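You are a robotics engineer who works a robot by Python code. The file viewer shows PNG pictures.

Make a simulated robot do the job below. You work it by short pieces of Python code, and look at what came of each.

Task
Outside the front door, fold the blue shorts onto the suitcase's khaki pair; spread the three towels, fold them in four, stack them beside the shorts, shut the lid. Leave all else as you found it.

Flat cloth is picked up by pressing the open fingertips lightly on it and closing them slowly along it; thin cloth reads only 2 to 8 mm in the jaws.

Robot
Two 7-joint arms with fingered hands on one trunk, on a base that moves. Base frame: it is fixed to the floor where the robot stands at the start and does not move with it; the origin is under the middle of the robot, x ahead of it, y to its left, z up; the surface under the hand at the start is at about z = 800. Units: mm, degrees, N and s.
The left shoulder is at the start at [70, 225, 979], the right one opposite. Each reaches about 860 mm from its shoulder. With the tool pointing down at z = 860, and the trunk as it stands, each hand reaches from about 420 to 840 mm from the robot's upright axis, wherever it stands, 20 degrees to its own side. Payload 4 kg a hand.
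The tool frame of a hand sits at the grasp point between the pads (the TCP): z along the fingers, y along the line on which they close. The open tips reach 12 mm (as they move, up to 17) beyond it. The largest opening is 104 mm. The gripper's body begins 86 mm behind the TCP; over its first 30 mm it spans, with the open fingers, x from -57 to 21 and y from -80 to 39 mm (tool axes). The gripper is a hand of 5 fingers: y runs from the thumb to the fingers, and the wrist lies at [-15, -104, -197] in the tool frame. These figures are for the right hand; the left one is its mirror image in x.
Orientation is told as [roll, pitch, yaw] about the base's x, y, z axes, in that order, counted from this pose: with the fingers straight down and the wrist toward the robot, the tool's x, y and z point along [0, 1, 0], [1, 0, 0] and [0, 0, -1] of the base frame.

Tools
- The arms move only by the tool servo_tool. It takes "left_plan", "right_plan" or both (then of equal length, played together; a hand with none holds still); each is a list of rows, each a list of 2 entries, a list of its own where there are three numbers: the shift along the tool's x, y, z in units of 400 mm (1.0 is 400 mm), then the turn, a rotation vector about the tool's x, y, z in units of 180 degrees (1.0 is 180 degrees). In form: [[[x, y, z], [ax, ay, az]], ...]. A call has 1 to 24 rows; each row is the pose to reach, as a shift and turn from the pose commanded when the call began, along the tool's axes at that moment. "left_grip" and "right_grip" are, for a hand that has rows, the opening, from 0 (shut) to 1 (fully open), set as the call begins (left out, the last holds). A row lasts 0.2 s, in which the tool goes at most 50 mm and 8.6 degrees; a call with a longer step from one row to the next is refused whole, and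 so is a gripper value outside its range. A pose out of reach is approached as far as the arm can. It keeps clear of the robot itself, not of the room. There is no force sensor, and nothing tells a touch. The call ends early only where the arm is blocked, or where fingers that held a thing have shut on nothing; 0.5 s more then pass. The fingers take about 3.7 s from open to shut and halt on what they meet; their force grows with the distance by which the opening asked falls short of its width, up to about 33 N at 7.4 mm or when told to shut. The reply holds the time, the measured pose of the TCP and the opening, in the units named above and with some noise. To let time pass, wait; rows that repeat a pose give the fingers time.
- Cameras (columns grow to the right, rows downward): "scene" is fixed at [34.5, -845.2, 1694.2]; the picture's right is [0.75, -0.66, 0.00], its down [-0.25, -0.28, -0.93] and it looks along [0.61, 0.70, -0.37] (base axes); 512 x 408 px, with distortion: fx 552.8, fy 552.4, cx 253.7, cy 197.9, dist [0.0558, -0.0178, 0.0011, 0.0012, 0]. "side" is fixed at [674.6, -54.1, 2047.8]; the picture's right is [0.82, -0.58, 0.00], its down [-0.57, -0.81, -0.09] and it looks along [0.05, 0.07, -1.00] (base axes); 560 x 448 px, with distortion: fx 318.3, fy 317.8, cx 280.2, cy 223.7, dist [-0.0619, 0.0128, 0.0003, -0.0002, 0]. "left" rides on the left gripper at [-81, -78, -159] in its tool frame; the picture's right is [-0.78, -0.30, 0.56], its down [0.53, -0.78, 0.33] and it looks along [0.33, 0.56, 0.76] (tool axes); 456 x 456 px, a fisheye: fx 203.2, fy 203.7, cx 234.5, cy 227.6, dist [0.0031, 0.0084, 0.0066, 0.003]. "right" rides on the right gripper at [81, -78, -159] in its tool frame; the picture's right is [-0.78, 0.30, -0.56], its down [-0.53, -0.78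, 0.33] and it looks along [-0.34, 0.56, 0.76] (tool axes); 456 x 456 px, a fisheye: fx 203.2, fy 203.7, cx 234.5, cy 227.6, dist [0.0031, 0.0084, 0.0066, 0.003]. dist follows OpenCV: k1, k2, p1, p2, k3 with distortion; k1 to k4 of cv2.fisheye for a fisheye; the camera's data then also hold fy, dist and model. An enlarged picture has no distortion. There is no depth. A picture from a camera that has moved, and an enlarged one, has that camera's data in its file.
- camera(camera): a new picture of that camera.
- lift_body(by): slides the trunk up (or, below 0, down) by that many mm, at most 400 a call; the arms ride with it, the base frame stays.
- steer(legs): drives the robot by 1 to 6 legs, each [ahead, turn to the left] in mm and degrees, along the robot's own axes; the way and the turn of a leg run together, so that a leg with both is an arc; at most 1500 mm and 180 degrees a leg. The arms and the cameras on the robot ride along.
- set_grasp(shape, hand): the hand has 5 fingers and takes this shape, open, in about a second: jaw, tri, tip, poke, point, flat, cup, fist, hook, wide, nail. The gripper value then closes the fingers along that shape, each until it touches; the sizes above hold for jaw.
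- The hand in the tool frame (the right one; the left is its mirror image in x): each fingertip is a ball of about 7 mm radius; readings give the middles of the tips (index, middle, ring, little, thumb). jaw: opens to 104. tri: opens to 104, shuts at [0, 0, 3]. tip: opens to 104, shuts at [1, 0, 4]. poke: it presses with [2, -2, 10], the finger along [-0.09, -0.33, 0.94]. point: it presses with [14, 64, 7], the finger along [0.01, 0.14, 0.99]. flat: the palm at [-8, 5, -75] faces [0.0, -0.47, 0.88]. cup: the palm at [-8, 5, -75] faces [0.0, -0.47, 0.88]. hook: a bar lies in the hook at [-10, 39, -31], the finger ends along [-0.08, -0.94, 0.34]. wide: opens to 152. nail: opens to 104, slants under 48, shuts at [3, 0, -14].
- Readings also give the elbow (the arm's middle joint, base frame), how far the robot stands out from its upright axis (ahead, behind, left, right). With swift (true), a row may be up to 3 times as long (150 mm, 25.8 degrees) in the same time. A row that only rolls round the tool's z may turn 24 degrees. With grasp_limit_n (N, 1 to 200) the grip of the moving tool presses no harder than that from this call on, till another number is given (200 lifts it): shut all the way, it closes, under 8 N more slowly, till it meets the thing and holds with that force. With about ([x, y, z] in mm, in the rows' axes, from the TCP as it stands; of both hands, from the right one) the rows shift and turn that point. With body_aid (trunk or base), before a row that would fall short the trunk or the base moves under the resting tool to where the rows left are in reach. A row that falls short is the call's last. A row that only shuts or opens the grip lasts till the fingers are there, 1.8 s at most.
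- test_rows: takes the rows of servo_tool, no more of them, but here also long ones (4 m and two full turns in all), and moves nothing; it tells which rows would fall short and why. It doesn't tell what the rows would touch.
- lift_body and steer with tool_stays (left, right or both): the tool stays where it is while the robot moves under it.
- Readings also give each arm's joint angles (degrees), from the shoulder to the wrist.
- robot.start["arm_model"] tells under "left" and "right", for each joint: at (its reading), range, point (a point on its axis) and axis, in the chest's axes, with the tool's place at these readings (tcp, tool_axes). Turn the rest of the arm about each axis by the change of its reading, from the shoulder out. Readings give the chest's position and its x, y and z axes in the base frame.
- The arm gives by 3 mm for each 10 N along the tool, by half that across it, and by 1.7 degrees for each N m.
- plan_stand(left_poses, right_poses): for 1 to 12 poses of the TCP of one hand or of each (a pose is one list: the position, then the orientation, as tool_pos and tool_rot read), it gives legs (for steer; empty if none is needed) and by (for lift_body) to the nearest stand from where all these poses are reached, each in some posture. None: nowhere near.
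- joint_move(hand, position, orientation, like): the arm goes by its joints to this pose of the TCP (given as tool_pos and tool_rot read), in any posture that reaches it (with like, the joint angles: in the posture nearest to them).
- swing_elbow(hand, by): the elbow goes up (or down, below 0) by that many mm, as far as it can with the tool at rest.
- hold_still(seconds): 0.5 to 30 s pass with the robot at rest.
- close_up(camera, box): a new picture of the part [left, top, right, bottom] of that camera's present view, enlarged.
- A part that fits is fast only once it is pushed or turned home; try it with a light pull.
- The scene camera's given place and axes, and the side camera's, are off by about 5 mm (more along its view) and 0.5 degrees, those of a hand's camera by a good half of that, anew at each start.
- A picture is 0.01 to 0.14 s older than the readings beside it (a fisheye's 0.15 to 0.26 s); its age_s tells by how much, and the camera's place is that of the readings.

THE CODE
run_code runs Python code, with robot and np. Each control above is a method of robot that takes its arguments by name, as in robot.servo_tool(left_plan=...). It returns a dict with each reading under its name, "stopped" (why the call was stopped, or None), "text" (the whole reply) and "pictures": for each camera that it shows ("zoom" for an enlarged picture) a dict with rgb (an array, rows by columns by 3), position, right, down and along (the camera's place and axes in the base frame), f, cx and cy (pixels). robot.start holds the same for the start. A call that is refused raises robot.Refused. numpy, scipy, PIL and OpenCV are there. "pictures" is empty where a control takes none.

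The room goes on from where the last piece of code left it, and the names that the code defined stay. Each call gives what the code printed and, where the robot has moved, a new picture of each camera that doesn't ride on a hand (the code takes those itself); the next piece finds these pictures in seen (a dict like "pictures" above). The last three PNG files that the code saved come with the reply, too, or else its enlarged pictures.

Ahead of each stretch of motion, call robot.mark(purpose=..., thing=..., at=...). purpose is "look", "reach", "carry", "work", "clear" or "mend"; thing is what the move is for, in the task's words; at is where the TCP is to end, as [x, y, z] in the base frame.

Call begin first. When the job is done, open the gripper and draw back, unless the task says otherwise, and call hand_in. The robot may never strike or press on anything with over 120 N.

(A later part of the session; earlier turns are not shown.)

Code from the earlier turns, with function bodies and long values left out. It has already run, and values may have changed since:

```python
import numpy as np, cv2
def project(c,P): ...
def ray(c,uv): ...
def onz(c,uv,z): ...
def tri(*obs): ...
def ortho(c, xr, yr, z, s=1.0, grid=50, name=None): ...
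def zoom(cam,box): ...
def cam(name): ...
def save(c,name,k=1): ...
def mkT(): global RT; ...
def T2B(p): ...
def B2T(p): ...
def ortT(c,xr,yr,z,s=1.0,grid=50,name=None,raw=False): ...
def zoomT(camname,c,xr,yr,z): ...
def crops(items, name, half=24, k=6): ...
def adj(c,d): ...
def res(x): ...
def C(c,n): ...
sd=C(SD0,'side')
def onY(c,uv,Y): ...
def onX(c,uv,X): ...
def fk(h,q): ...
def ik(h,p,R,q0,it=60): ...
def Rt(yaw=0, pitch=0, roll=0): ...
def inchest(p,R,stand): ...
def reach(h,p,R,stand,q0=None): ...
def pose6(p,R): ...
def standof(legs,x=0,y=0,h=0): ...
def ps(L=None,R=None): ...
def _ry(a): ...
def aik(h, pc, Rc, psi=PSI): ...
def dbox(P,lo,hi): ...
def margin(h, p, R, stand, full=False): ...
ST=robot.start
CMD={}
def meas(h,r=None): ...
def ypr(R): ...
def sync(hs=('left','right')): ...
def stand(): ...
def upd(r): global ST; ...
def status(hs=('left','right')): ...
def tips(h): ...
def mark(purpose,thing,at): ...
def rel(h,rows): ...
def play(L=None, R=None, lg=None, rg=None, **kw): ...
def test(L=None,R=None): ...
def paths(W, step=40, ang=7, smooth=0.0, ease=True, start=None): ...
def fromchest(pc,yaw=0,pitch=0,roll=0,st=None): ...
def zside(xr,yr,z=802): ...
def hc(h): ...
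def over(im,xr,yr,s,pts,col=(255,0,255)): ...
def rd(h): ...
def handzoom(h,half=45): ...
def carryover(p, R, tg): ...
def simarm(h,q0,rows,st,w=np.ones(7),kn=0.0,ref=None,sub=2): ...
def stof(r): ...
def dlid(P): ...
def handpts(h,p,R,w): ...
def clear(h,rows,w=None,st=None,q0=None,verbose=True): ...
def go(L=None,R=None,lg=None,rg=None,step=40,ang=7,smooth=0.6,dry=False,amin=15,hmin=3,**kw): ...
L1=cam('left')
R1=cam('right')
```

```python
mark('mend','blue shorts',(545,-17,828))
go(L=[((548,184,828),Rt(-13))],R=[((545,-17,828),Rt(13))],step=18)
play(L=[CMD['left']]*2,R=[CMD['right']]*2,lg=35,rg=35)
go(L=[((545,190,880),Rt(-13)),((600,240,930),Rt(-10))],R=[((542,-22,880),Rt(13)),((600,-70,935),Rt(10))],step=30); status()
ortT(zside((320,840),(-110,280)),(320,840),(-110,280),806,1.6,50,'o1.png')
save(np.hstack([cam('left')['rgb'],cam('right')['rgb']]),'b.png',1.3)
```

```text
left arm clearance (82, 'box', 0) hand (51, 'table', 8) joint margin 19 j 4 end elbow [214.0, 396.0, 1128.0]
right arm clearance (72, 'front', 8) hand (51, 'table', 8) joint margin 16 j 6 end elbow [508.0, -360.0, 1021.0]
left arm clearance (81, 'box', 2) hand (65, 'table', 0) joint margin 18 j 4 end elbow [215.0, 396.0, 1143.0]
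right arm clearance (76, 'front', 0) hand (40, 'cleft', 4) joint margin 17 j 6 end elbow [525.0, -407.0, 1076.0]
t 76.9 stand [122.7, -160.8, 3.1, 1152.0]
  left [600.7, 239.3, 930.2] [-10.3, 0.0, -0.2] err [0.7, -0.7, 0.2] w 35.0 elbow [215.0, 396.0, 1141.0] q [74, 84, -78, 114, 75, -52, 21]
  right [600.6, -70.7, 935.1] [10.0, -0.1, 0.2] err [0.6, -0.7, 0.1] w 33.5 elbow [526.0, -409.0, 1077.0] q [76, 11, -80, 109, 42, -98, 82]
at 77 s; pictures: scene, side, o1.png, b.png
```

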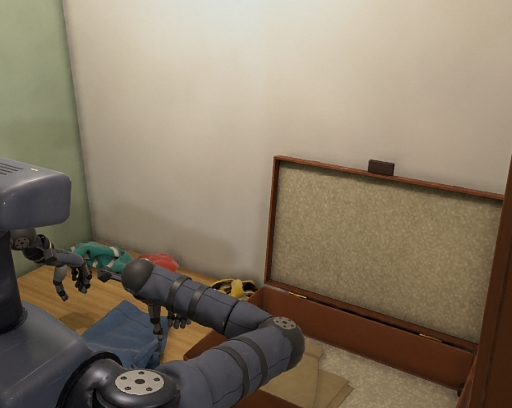

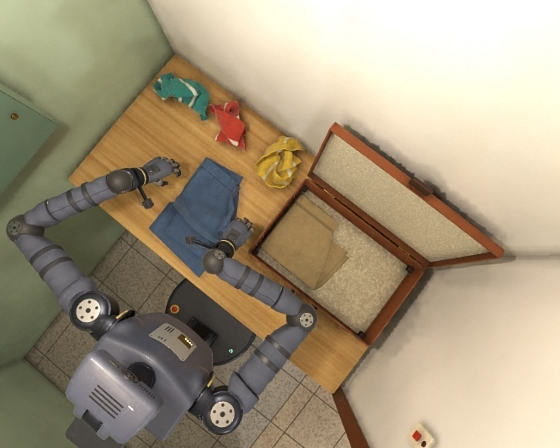

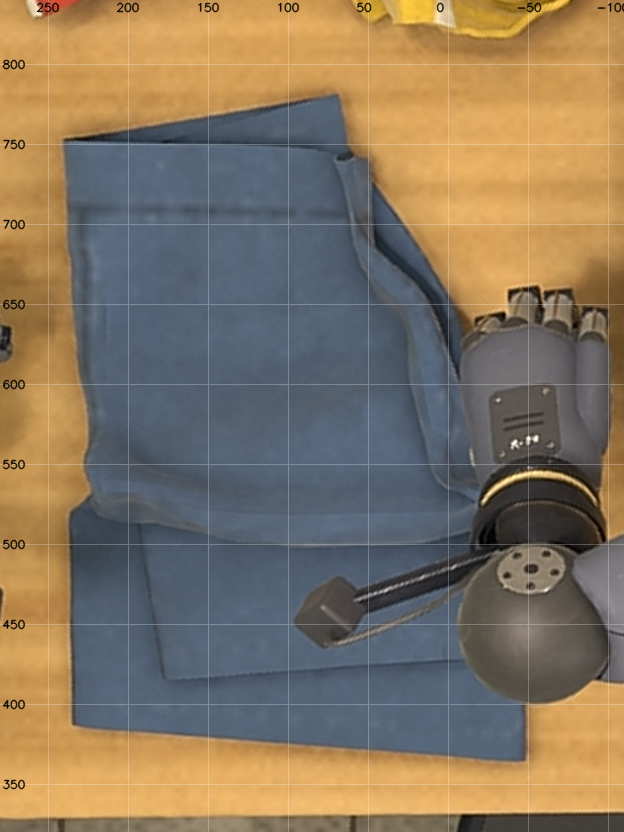

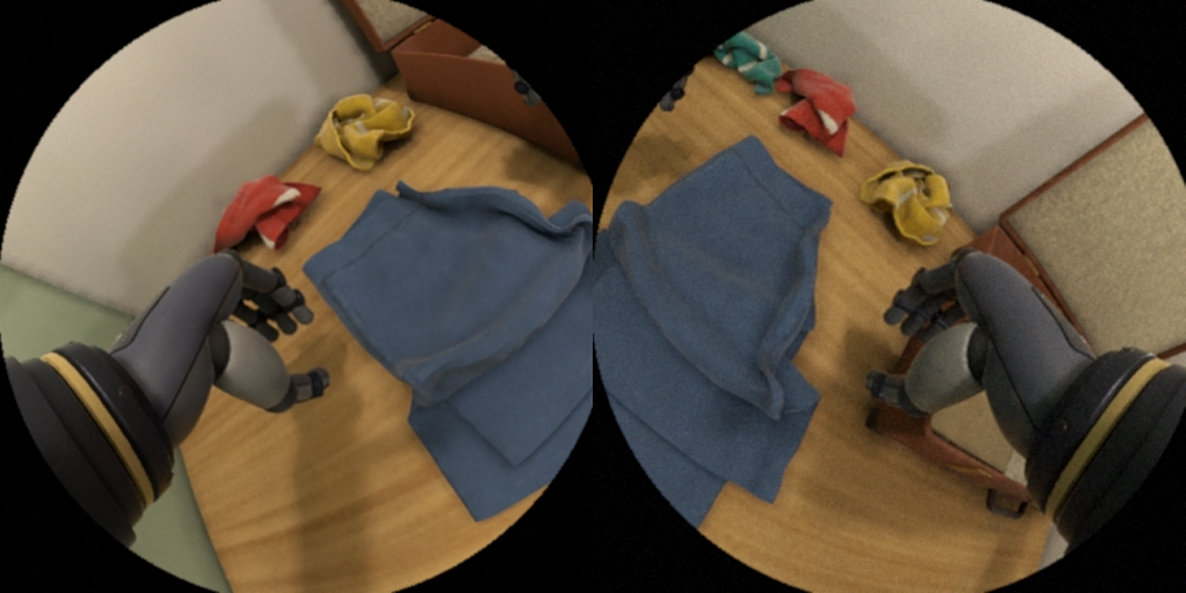

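```python
def hz(h,P,half=40):
    c=cam(h); uv=project(c,T2B(P)); return zoom(h,[uv[0]-half,uv[1]-half,uv[0]+half,uv[1]+half])
a=hz('left',(730,90,810),50); b=hz('right',(730,90,810),60)
save(np.hstack([a['rgb'],b['rgb']]),'a.png',1.3)
ortT(zside((620,800),(-20,260)),(620,800),(-20,260),808,3.5,20,'o1.png')
save(zoom('scene',[90,290,180,370]),'b.png',1.5)
```

```text
at 77 s; pictures: a.png, o1.png, b.png
```

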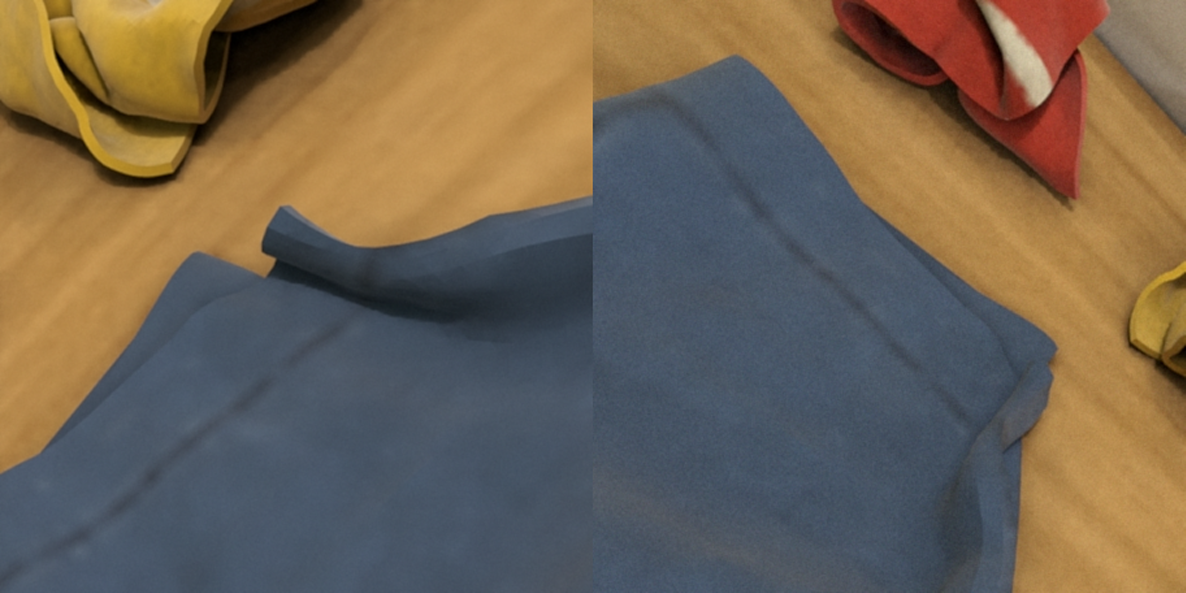

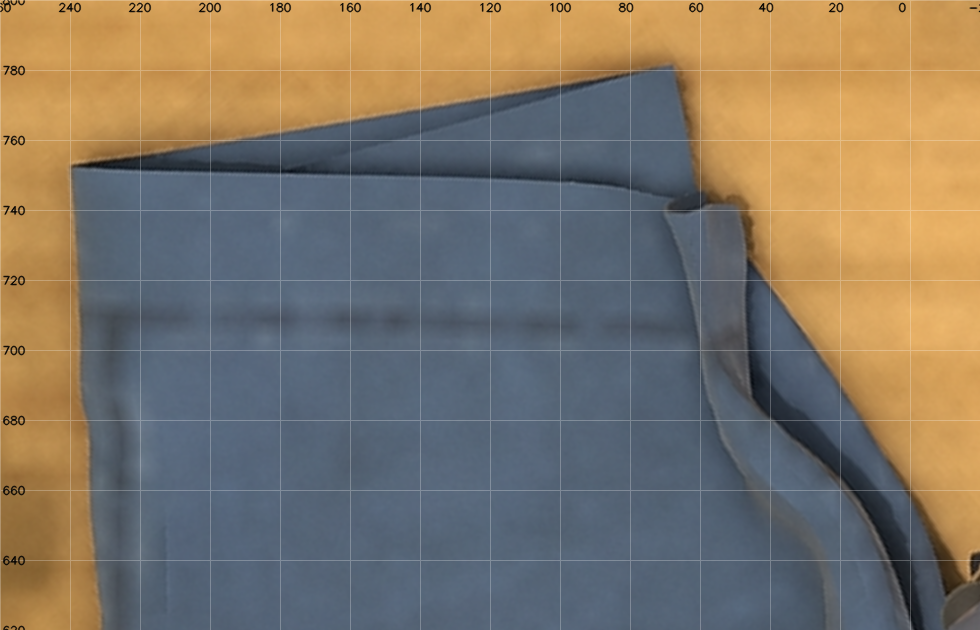

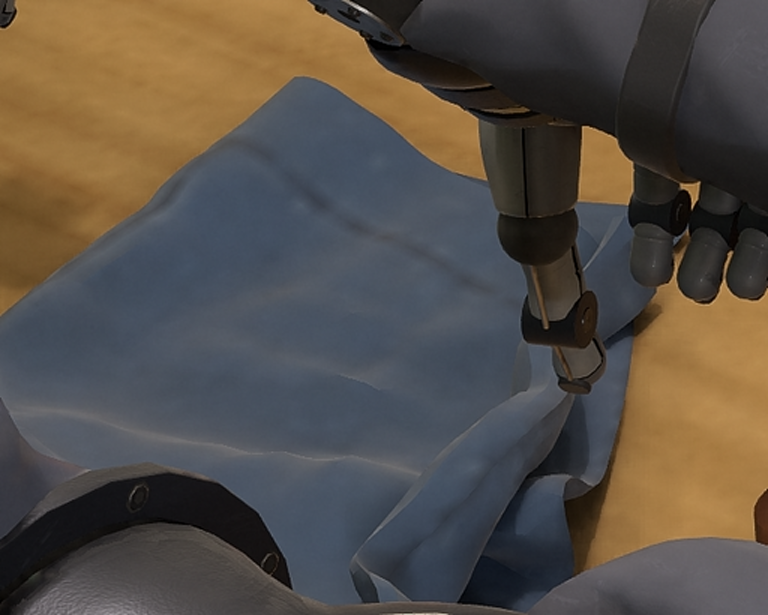

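```python
def sideray(X,Y,z): return (sd,project(sd,T2B((X,Y,z))))
def triT(*o):
    p,e=tri(*o); return B2T(p).round(1),e
print('fin tip',triT((a,(265/1.3,243/1.3)),(b,((1037-593)/1.3,368/1.3)),sideray(740,69,808)))
print('fin low',triT((a,(375/1.3,278/1.3)),sideray(700,60,808)))
print('B corner',triT((a,(197/1.3,252/1.3)),(b,((1056-593)/1.3,348/1.3)),sideray(781,67,808)))
print('fold corner',triT((b,((738-593)/1.3,57/1.3)),sideray(752,240,808)))
for y in (50,60,70,80):
    print(y,margin('right',(726,52,826),Rt(y),stand()),margin('right',(762,55,826),Rt(y,-10),stand()))
```

```text
fin tip (array([739.8,  63.2, 831.8]), array([2.5, 2.5, 1.8]))
fin low (array([699.5,  55.8, 828.4]), array([0.8, 0.8]))
B corner (array([782.4,  69.3, 807. ]), array([2.3, 0. , 2.3]))
fold corner (array([749.6, 228.4, 835.3]), array([1., 1.]))
50 15.7317400315086 17.50672579664357
60 15.292915787796835 16.283011920569436
70 13.583110278703899 8.727573550087698
80 7.386413109548926 -99
at 77 s; pictures: none, as the robot has not moved
```

```python
mark('mend','blue shorts',(722,54,828))
go(R=[((712,40,885),Rt(60)),((722,54,860),Rt(65)),((722,54,828),Rt(65))],L=[((700,290,915),Rt(-10)),((705,292,912),Rt(-10)),((710,295,910),Rt(-10))],lg=55,step=[35,20,12])
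z1=handzoom('right',60)
play(R=[CMD['right']]*2,rg=0); print(rd('right'))
z2=handzoom('right',60); z3=hz('left',(730,70,820),40)
save(np.hstack([z1['rgb'],z2['rgb'],z3['rgb']]),'a.png',0.95)
```

```text
left arm clearance (83, 'box', 0) hand (133, 'table', 11) joint margin 31 j 4 end elbow [303.0, 373.0, 1119.0]
right arm clearance (71, 'cleft', 12) hand (45, 'cleft', 0) joint margin 14 j 2 end elbow [508.0, -296.0, 1051.0]
r cmdz 828.0 err [0.3, 0.4, -0.3] rot [0.0, 0.0, 0.0] w 0.0 tipz [4.8, 2.9, 0.1, -11.6, 2.5] tipy [4.5, 0.9, -8.7]
at 82 s; pictures: scene, side, a.png
```

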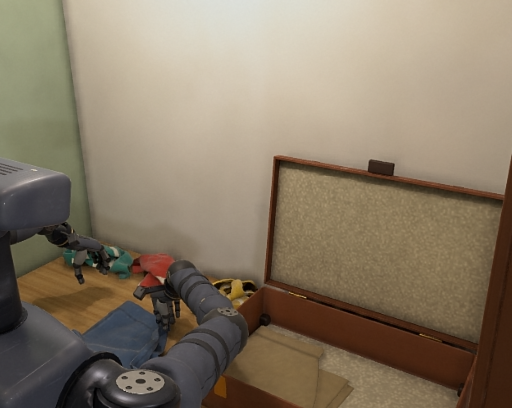

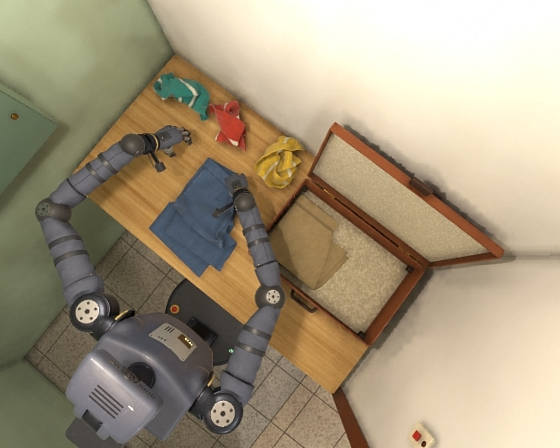

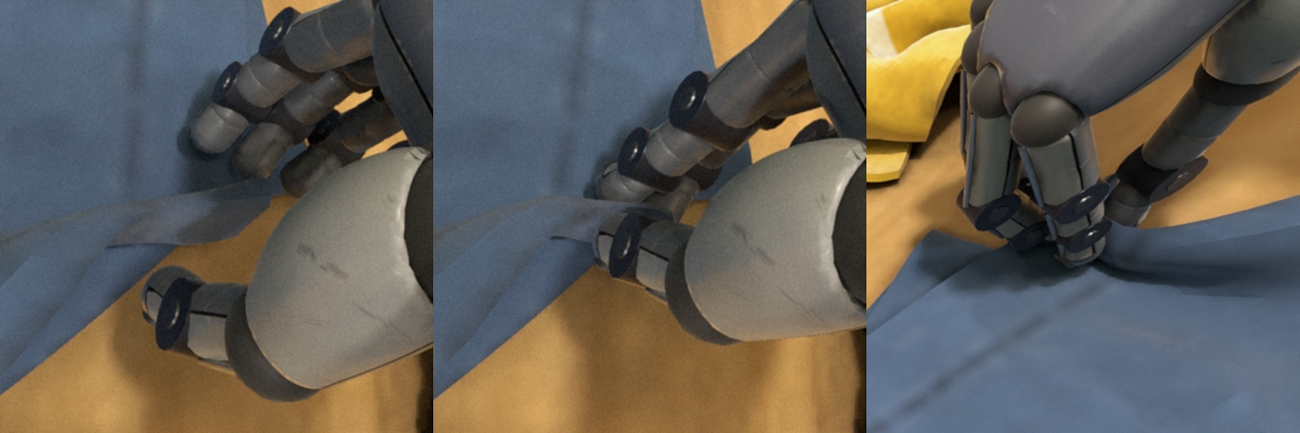

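```python
go(R=[((738,62,842),Rt(68,-6)),((757,70,826),Rt(72,-15))],step=12); print(rd('right'))
z2=handzoom('right',90); z3=hz('left',(740,110,820),60)
save(np.hstack([z2['rgb'],z3['rgb']]),'a.png',1.3)
ortT(zside((320,840),(-110,280)),(320,840),(-110,280),806,1.6,50,'o1.png')
```

```text
right arm clearance (37, 'cleft', 5) hand (41, 'table', 5) joint margin 13 j 2 end elbow [500.0, -289.0, 1035.0]
r cmdz 826.0 err [-0.1, 0.3, 0.7] rot [-0.2, -0.2, 0.0] w 0.0 tipz [5.0, 4.1, 0.1, -11.6, 2.9] tipy [4.9, 1.3, -8.1]
at 84 s; pictures: scene, side, a.png, o1.png
```

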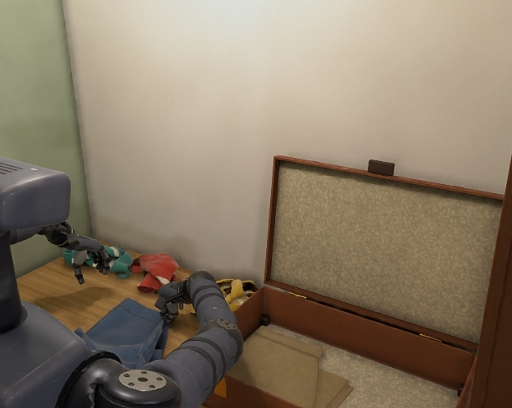

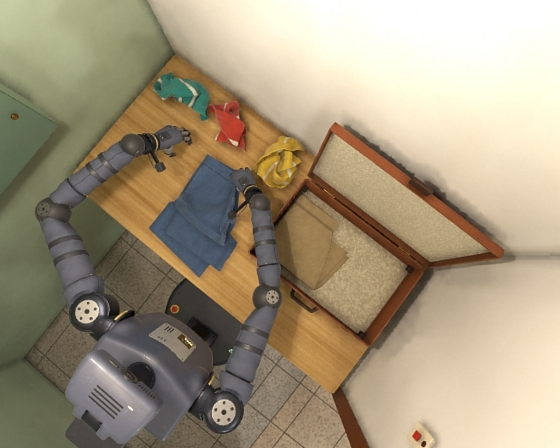

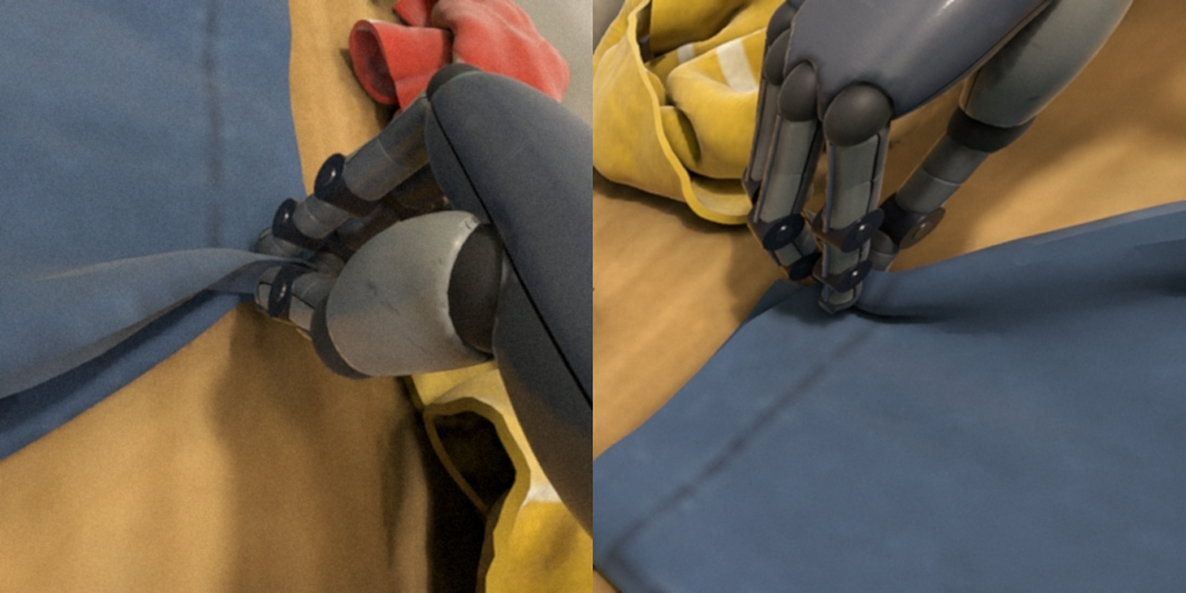

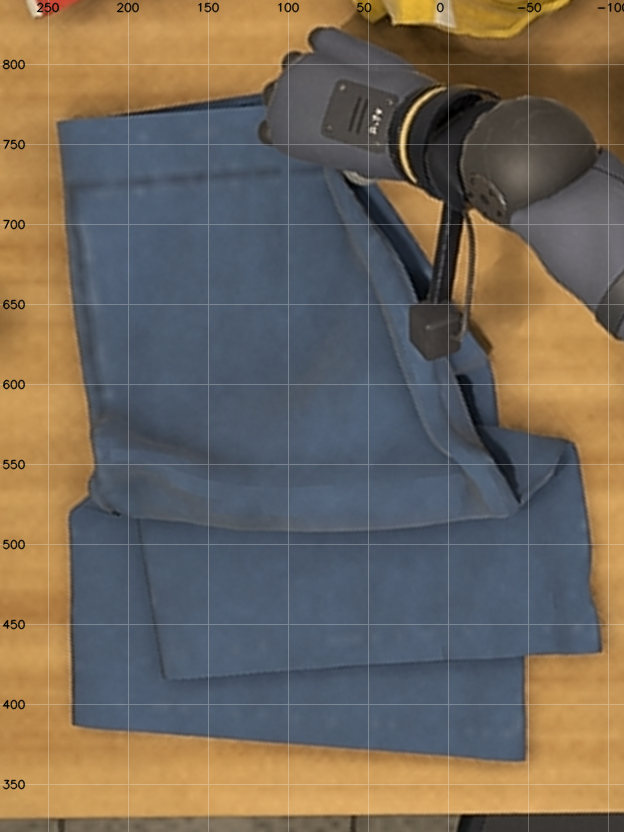

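```python
play(R=[((757,68,826),Rt(72,-10)),((757,64,826),Rt(72,-4)),((756,60,825),Rt(72,0))],rg=22)
go(R=[((750,20,824),Rt(68,0)),((745,15,850),Rt(55,0)),((745,50,885),Rt(25,0))],step=[14,25,30],rg=None,hmin=3)
z2=handzoom('right',110); z3=hz('left',(740,110,820),60)
save(np.hstack([z2['rgb'],z3['rgb']]),'a.png',1.3)
L1=cam('left'); R1=cam('right')
save(np.hstack([ortT(L1,(640,830),(0,280),808,2,20),ortT(R1,(640,830),(0,280),808,2,20)]),'b.png')
```

```text
right arm clearance (70, 'cleft', 2) hand (48, 'table', 2) joint margin 2 j 2 end elbow [519.0, -282.0, 1129.0]
at 87 s; pictures: scene, side, a.png, b.png
```

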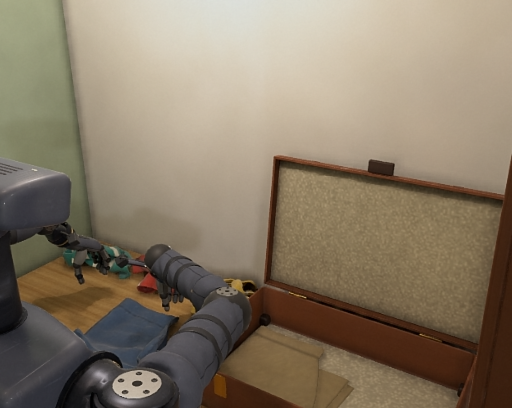

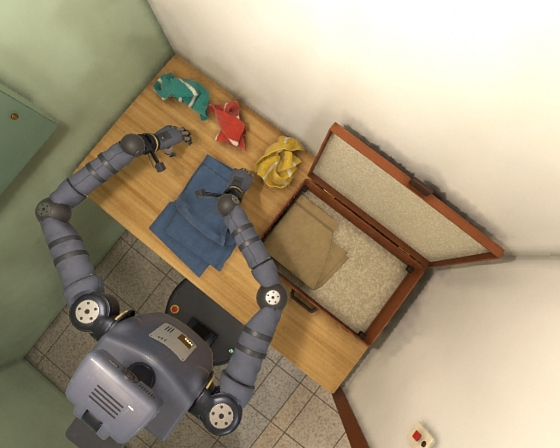

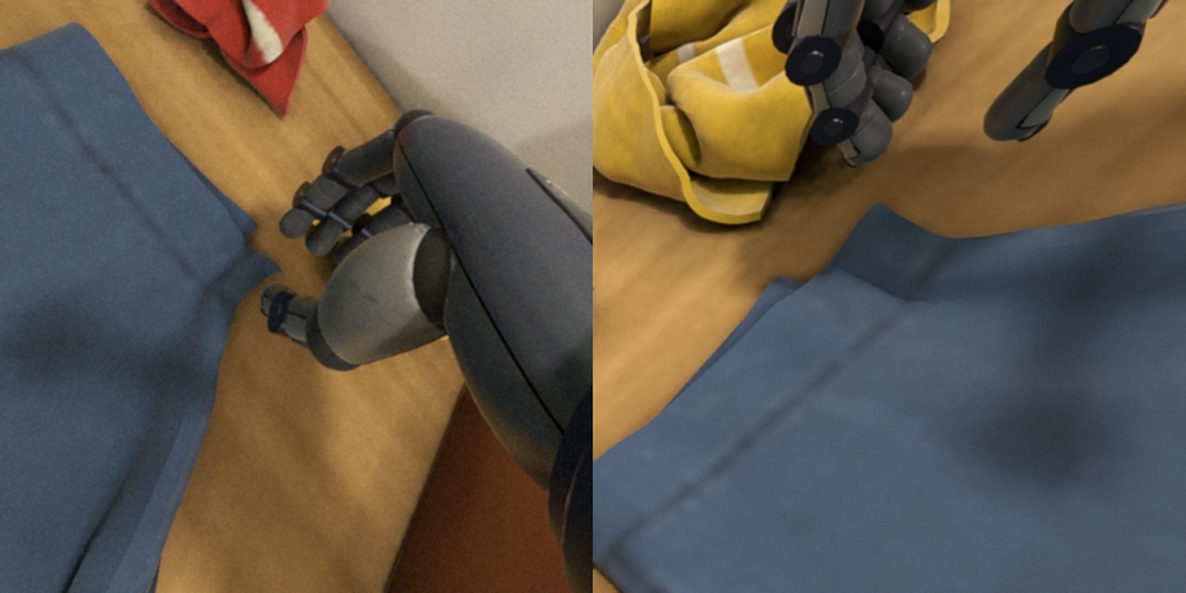

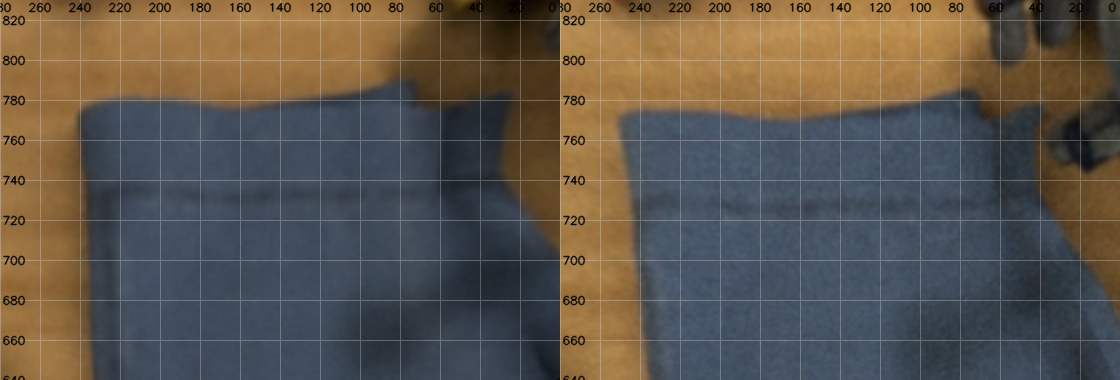

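```python
status()
mark('reach','blue shorts',(755,96,812))
go(L=[((735,235,870),Rt(-55,-3)),((737,222,845),Rt(-65,-5)),((737,222,812),Rt(-65,-5))],R=[((752,88,865),Rt(12,2)),((755,96,842),Rt(10,3)),((755,96,811.5),Rt(10,3))],lg=60,rg=66,step=[25,12,7])
print(rd('left')); print(rd('right')); print(tips('left').round(1),tips('right').round(1))
save(np.hstack([handzoom('left',70)['rgb'],handzoom('right',70)['rgb']]),'a.png',1.2)
```

```text
t 87.5 stand [122.6, -160.7, 3.1, 1151.8]
  left [710.3, 294.9, 910.0] [-10.3, 0.0, -0.1] err [0.3, -0.1, 0.0] w 52.7 elbow [304.0, 373.0, 1126.0] q [78, 68, -82, 83, 85, -50, 2]
  right [744.6, 50.1, 885.0] [24.7, -2.6, 2.4] err [-0.4, 0.1, 0.0] w 23.6 elbow [522.0, -299.0, 1104.0] q [82, -8, -91, 57, 53, -57, 55]
left arm clearance (109, 'box', 0) hand (31, 'table', 14) joint margin 44 j 4 end elbow [397.0, 299.0, 1060.0]
right arm clearance (42, 'cleft', 13) hand (33, 'table', 14) joint margin 0 j 2 end elbow [483.0, -219.0, 1079.0]
right hand would fall short: row 7, 8, 9, 10, 11, 12, 13, 14, 15 (row 7: the arm would meet the robot's body; short by 5.0 mm and 1.0 degrees; no clear posture reaches the last pose from here; it does with the base 100.0 mm ahead and 0.0 to the left; it does with the tool turned by [28.0, -10.0, -2.0] degrees about the base axes; with body_aid the robot looks for a place from which the rows are in reach)
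left fingertips at the last pose, as now bent (base frame): [[665.0, 386.0, 811.0], [678.0, 397.0, 811.0], [691.0, 407.0, 815.0], [703.0, 417.0, 827.0], [625.0, 442.0, 806.0]]
right fingertips at the last pose, as now bent (base frame): [[713.0, 318.0, 811.0], [720.0, 303.0, 810.0], [728.0, 287.0, 813.0], [738.0, 275.0, 824.0], [682.0, 296.0, 812.0]]
Traceback (most recent call last):
  File "code44", line 4, in <module>
    go(L=[((735,235,870),Rt(-55,-3)),((737,222,845),Rt(-65,-5)),((737,222,812),Rt(-65,-5))],R=[((752,88,865),Rt(12,2)),((755,96,842),Rt(10,3)),((755,96,811.5),Rt(10,3))],lg=60,rg=66,step=[25,12,7])
    ~~^^^^^^^^^^^^^^^^^^^^^^^^^^^^^^^^^^^^^^^^^^^^^^^^^^^^^^^^^^^^^^^^^^^^^^^^^^^^^^^^^^^^^^^^^^^^^^^^^^^^^^^^^^^^^^^^^^^^^^^^^^^^^^^^^^^^^^^^^^^^^^^^^^^^^^^^^^^^^^^^^^^^^^^^^^^^^^^^^^^^^^^^^^^^^^^
  File "code33", line 38, in go
    if not ok: raise RuntimeError('move not made: check failed')
               ^^^^^^^^^^^^^^^^^^^^^^^^^^^^^^^^^^^^^^^^^^^^^^^^^
RuntimeError: move not made: check failed
at 87 s; pictures: scene, side
```

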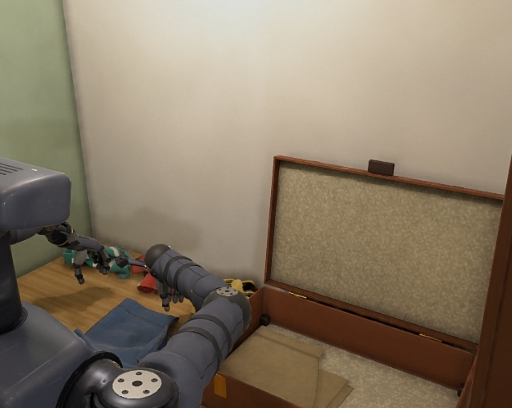

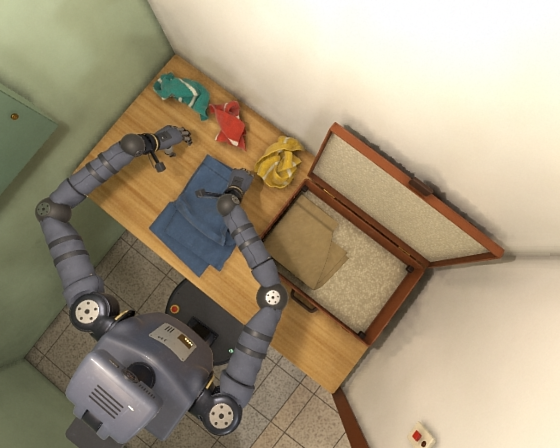

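```python
upd(robot.steer(legs=[[40,13]],tool_stays='both')); sync(); status()
go(L=[((735,235,870),Rt(-55,-3)),((737,222,845),Rt(-63,-5)),((737,222,812),Rt(-63,-5))],R=[((752,88,865),Rt(12,2)),((755,96,842),Rt(10,3)),((755,96,811.5),Rt(10,3))],lg=60,rg=66,step=[25,12,7])
print(rd('left')); print(rd('right')); print(tips('left').round(1),tips('right').round(1))
save(np.hstack([handzoom('left',70)['rgb'],handzoom('right',70)['rgb']]),'a.png',1.2)
```

```text
t 90.6 stand [161.3, -154.1, 16.3, 1152.2]
  left [709.0, 295.9, 910.5] [-9.7, 0.1, 0.0] err [0.0, 0.0, 0.0] w 52.7 elbow [303.0, 380.0, 1121.0] q [81, 52, -84, 82, 82, -51, 5]
  right [744.2, 50.8, 885.4] [25.2, -2.5, 2.5] err [0.0, 0.0, 0.0] w 23.6 elbow [618.0, -327.0, 1105.0] q [82, 15, -92, 86, 46, -67, 72]
left arm clearance (103, 'box', 0) hand (31, 'table', 14) joint margin 42 j 4 end elbow [391.0, 301.0, 1052.0]
right arm clearance (87, 'cleft', 14) hand (33, 'table', 14) joint margin 21 j 2 end elbow [589.0, -231.0, 1072.0]
l cmdz 812.0 err [0.5, -0.5, 3.0] rot [0.2, 0.2, -0.1] w 58.6 tipz [3.8, 3.6, 0.3, -12.4, 1.7] tipy [37.1, 37.2, -38.3]
r cmdz 811.5 err [-0.5, -0.4, 1.7] rot [-0.2, -0.1, -0.1] w 64.5 tipz [3.8, 4.7, 1.1, -10.5, 2.9] tipy [39.3, 39.9, -41.4]
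[[748.8 185.4 814.3]
 [764.4 193.3 814.6]
 [778.6 199.7 818. ]
 [793.  206.4 830.8]
 [719.4 254.9 810.1]] [[792.  108.1 807.5]
 [795.5  91.5 806.6]
 [798.   74.8 810.2]
 [800.5  61.5 821.9]
 [713.5  88.9 812.3]]
at 94 s; pictures: scene, side, a.png
```

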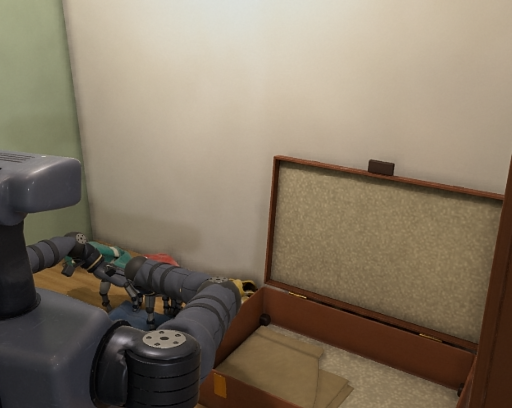

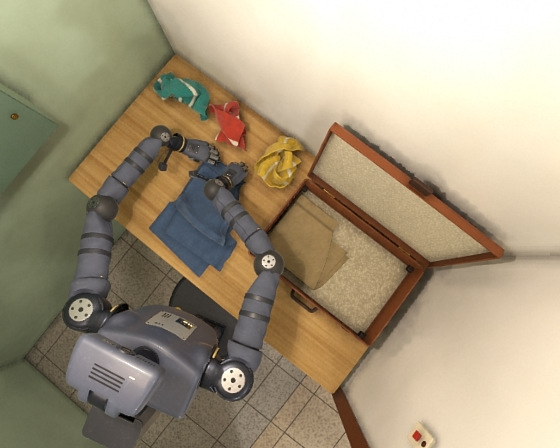

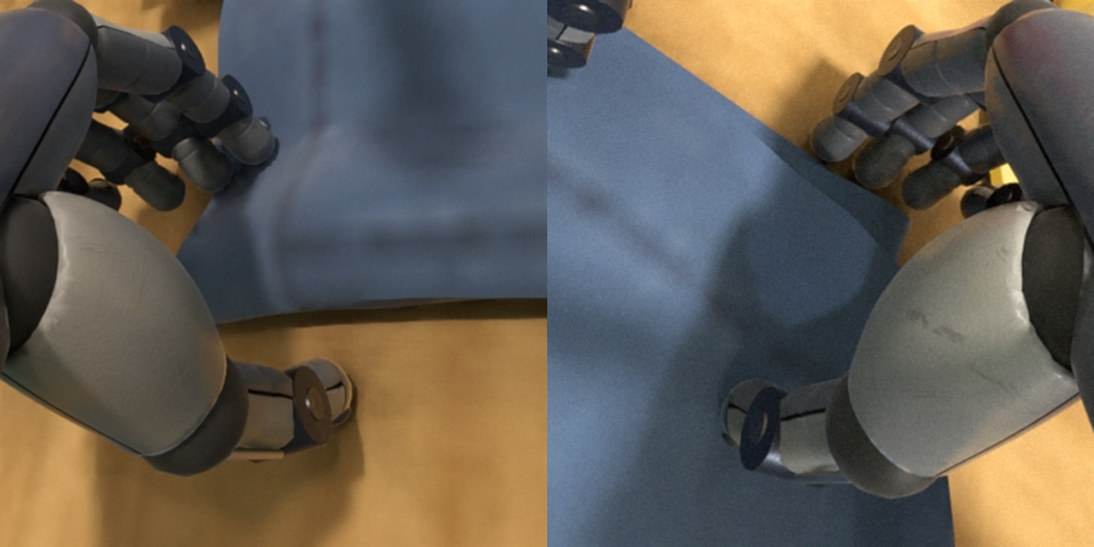

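```python
def sweep(h,inner,dz,cap,kend=8.0,rate=2.8,n=None):
    # rows for closing with the inner tip ('thumb' or 'fingers') held still and the outer tip dz lower
    p0,R0_=CMD[h]; y,pt,rl=ypr(R0_); k0=ST[h+'_gripper_width']/2+7.5; s=1 if inner=='fingers' else -1
    piv=p0+R0_@np.array([0,s*k0,3.5]); rows=[]; n=n or int(np.ceil((k0-kend)/rate))+2
    for i in range(1,n+1):
        k=max(kend,k0-rate*i); th=-s*min(cap,np.degrees(np.arcsin(min(1,(dz+s*1.3)/(2*k)))))
        R=Rt(y,th,rl); rows.append((piv-R@np.array([0,s*k,3.5]),R))
    return rows
mark('work','blue shorts',(724,90,812))
Lr=sweep('left','fingers',7,13,n=14); Rr=sweep('right','thumb',5.5,9,n=14)
Lr=[(p+[0,0,0.7],R) for p,R in Lr]
print(Lr[-1][0],Rr[-1][0]); test(Lr,Rr)
play(L=Lr,R=Rr,lg=0,rg=0); print(rd('left')); print(rd('right'))
save(np.hstack([handzoom('left',70)['rgb'],handzoom('right',70)['rgb']]),'a.png',1.2)
```

```text
[749.88548559 196.71081061 814.03133668] [724.04781485  90.54229465 812.29058436]
every row is in reach
left fingertips at the last pose, as now bent (base frame): [[687.0, 364.0, 819.0], [700.0, 376.0, 819.0], [712.0, 387.0, 823.0], [723.0, 398.0, 835.0], [642.0, 422.0, 803.0]]
right fingertips at the last pose, as now bent (base frame): [[703.0, 309.0, 802.0], [711.0, 294.0, 802.0], [719.0, 278.0, 805.0], [726.0, 266.0, 817.0], [634.0, 268.0, 816.0]]
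l cmdz 814.0 err [-0.4, -0.2, 0.6] rot [-0.0, 0.2, 0.0] w 0.0 tipz [2.6, 2.2, 0.0, -11.8, 0.9] tipy [0.4, -5.1, -13.6]
r cmdz 812.3 err [0.7, -0.2, 2.0] rot [-0.1, -0.0, -0.1] w 0.3 tipz [3.7, 5.4, -0.1, -11.9, 3.5] tipy [2.6, 3.3, -16.2]
at 97 s; pictures: scene, side, a.png
```

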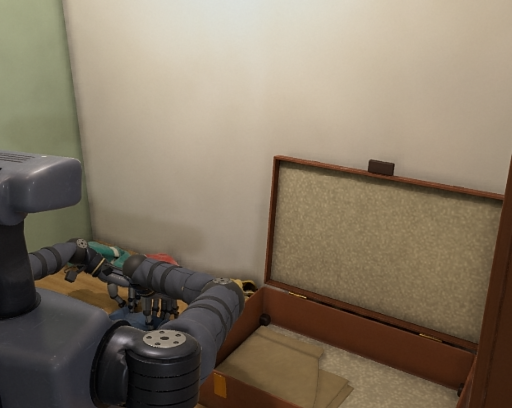

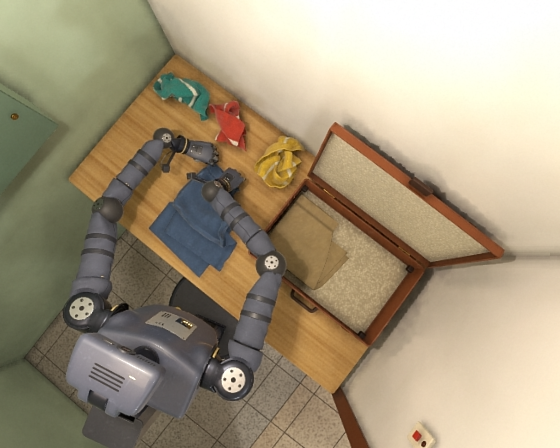

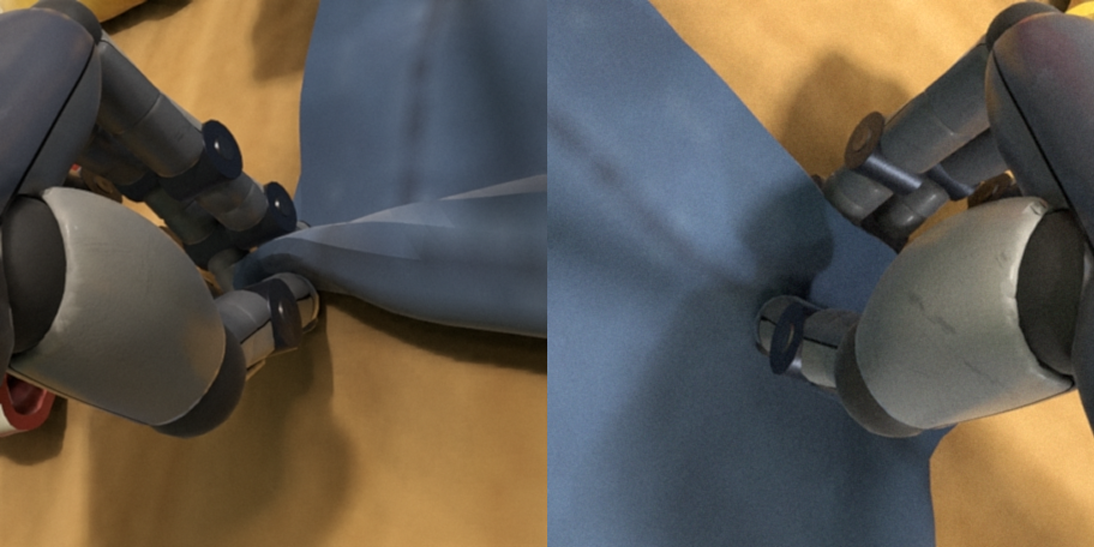

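```python
mark('carry','blue shorts',(830,-320,835))
pl,Rl=CMD['left']; pr,Rr_=CMD['right']
go(L=[(pl+[-1,0,15],Rl),(pl+[-50,3,140],Rt(-55,-10))],R=[(pr+[-1,0,15],Rr_),(pr+[-35,-3,140],Rt(14,0))],step=[8,20]); status(); print(rd('left')); print(rd('right'))
save(np.hstack([cam('left')['rgb'],cam('right')['rgb']]),'b.png',1.3)
save(np.hstack([hz('left',meas('right')[0]-[0,0,30],60)['rgb'],hz('right',meas('left')[0]-[0,0,30],60)['rgb']]),'a.png',1.3)
save(zoom('scene',[70,230,230,380]),'c.png',1.5)
```

```text
left arm clearance (123, 'box', 9) hand (34, 'table', 0) joint margin 40 j 4 end elbow [328.0, 364.0, 1098.0]
right arm clearance (91, 'cleft', 0) hand (34, 'table', 0) joint margin 22 j 2 end elbow [609.0, -262.0, 1139.0]
t 99.9 stand [161.5, -154.0, 16.3, 1151.4]
  left [700.3, 199.4, 953.7] [-55.2, -9.9, 0.1] err [0.4, -0.3, -0.3] w 0.0 elbow [328.0, 364.0, 1098.0] q [76, 46, -70, 77, 112, -63, -50]
  right [689.4, 87.3, 952.2] [14.1, 0.3, 0.1] err [0.3, -0.3, -0.1] w 0.0 elbow [610.0, -263.0, 1139.0] q [88, 4, -87, 85, 51, -87, 83]
l cmdz 954.0 err [0.4, -0.3, -0.3] rot [0.1, 0.1, 0.2] w 0.0 tipz [2.6, 2.2, 0.0, -11.8, 0.3] tipy [0.4, -5.1, -12.5]
r cmdz 952.3 err [0.3, -0.3, -0.1] rot [0.3, 0.1, -0.1] w 0.0 tipz [5.0, 6.5, -0.1, -10.9, 1.6] tipy [7.1, 3.7, -7.1]
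at 100 s; pictures: scene, side, b.png, a.png, c.png
```

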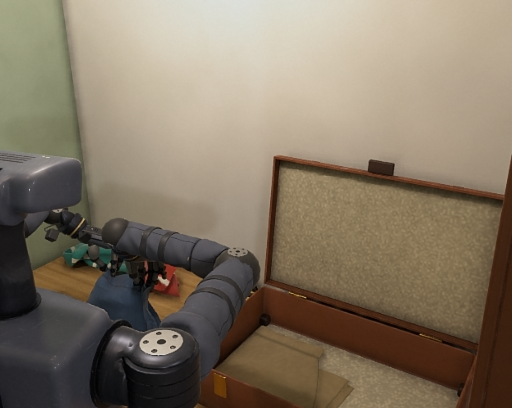

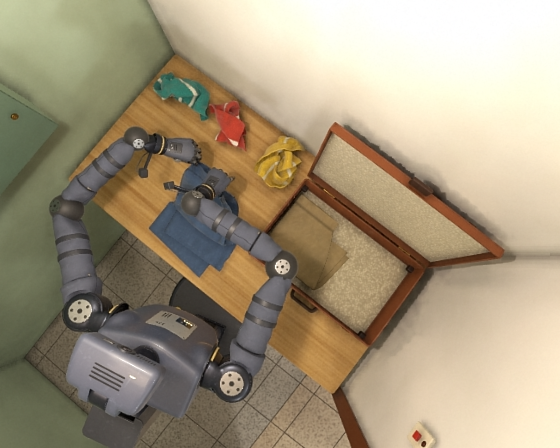

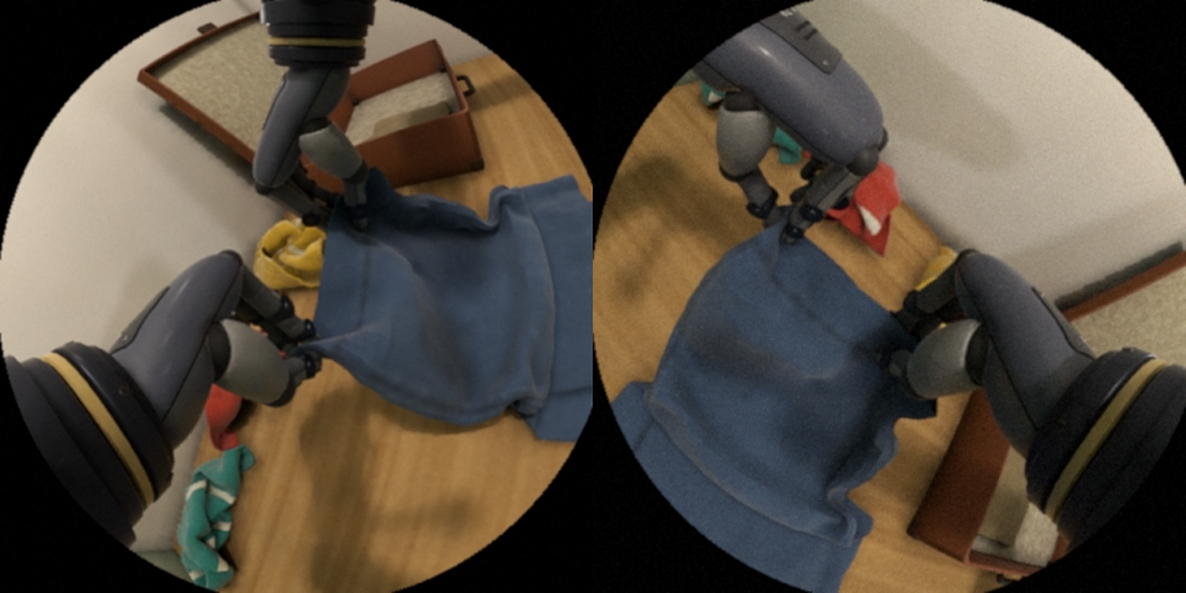

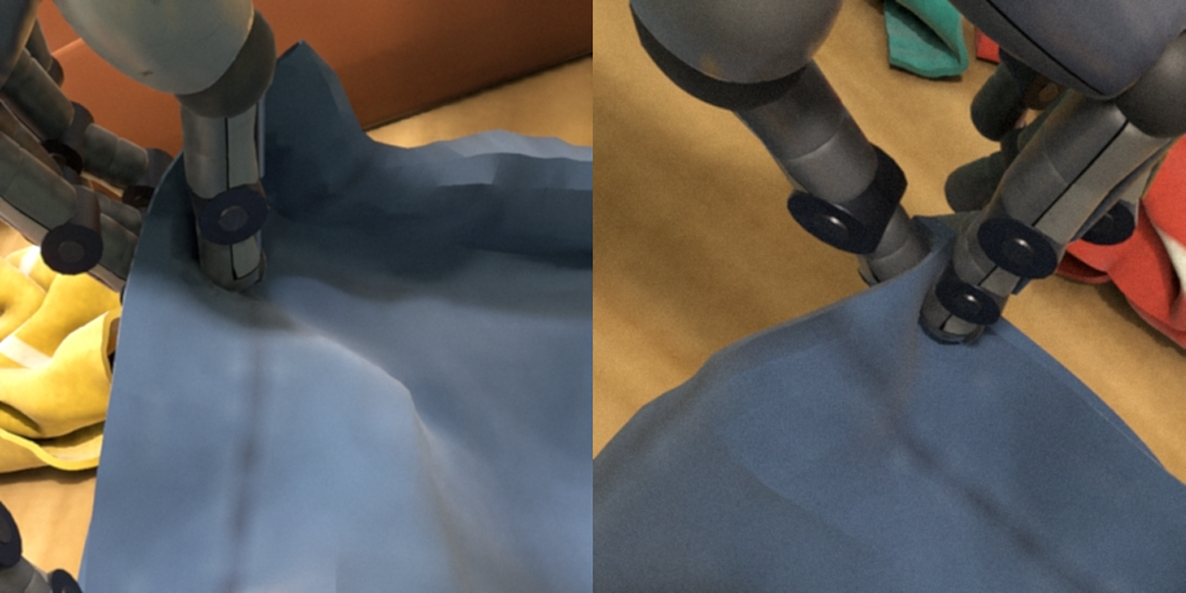

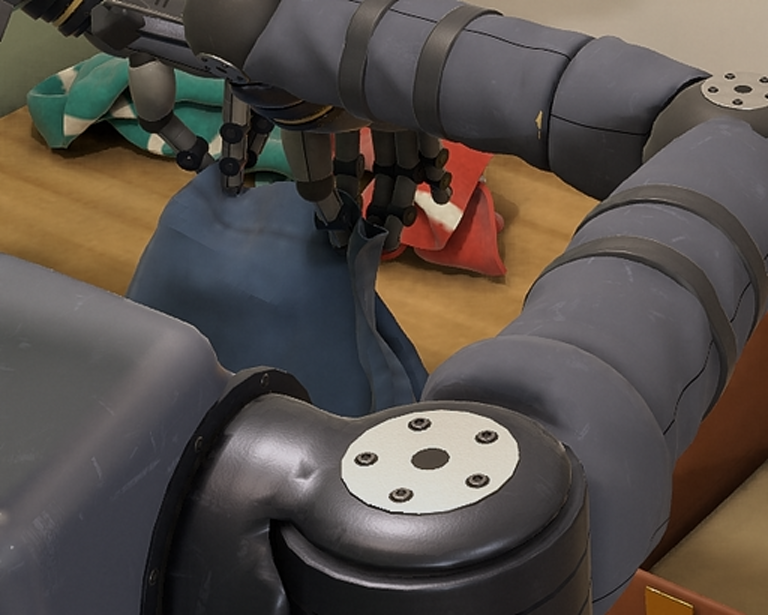

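```python
go(L=[((675,185,1135),Rt(-45,-22))],R=[((668,68,1135),Rt(22,-18))],step=25)
upd(robot.lift_body(by=250)); sync(); status()
save(np.hstack([cam('left')['rgb'],cam('right')['rgb']]),'b.png',1.3)
```

```text
left arm clearance (90, 'box', 8) hand (183, 'table', 0) joint margin 50 j 5 end elbow [291.0, 388.0, 1152.0]
right arm clearance (182, 'front', 0) hand (186, 'table', 0) joint margin 21 j 6 end elbow [608.0, -299.0, 1231.0]
t 106.1 stand [162.1, -153.8, 16.3, 1402.5]
  left [675.4, 184.8, 1383.7] [-45.1, -22.2, -0.1] err [0.0, 0.0, 0.0] w 0.0 elbow [288.0, 389.0, 1405.0] q [88, 55, -65, 90, 116, -60, -28]
  right [668.9, 67.9, 1383.1] [22.1, -17.8, 0.0] err [0.0, 0.0, 0.0] w 0.0 elbow [608.0, -301.0, 1483.0] q [104, 10, -80, 101, 51, -93, 81]
at 106 s; pictures: scene, side, b.png
```

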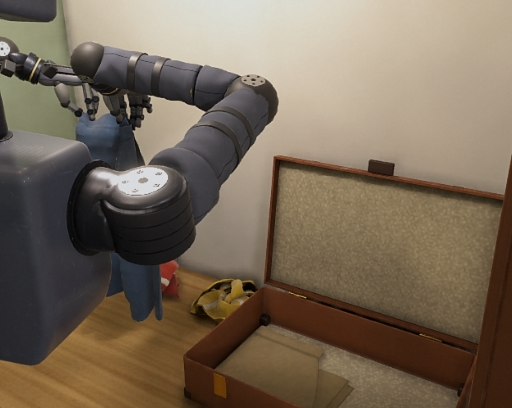

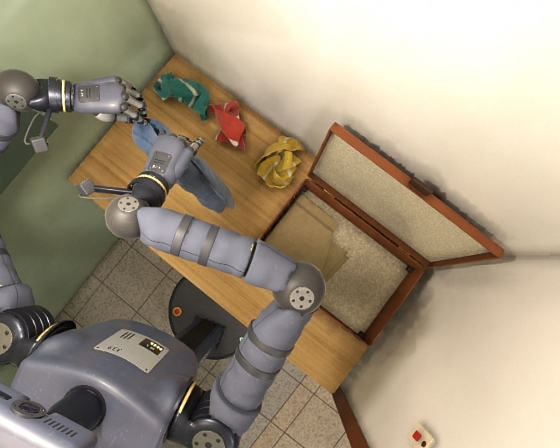

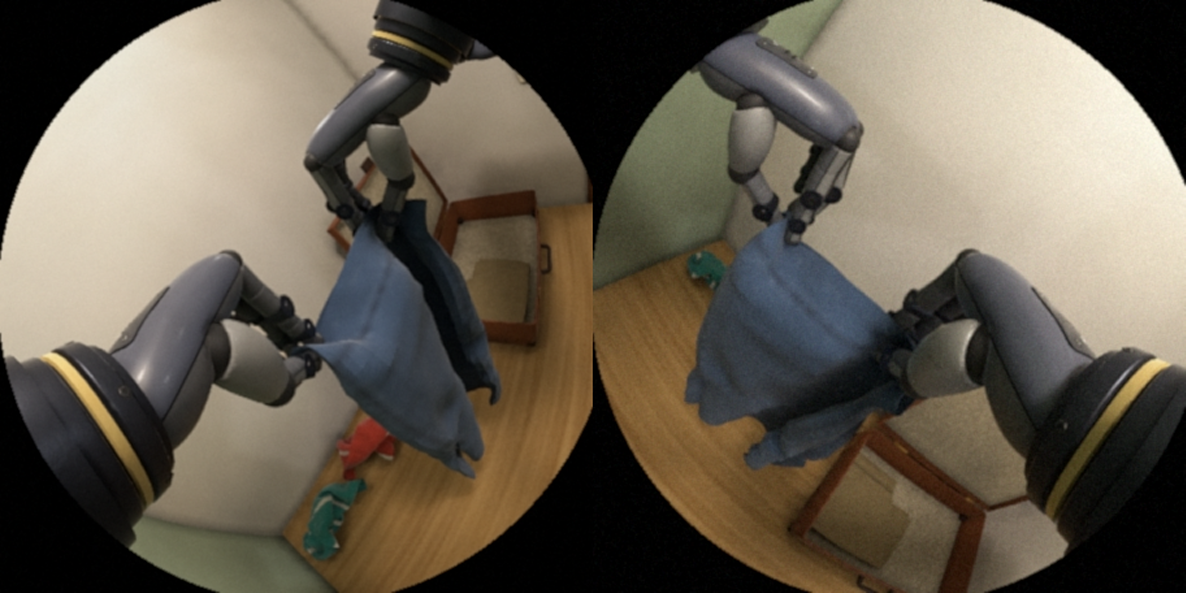

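```python
ortT(zside((560,800),(-80,300),940),(560,800),(-80,300),940,2.4,50,'o1.png')
zs=C(zoom('scene',[90,240,190,335]),'scene'); save(zs,'c.png',1.4)
a=hz('left',(650,90,1000),60); b=hz('right',(650,90,1000),60); save(np.hstack([a['rgb'],b['rgb']]),'a.png',1.3)
```

```text
at 110 s; pictures: o1.png, c.png, a.png
```

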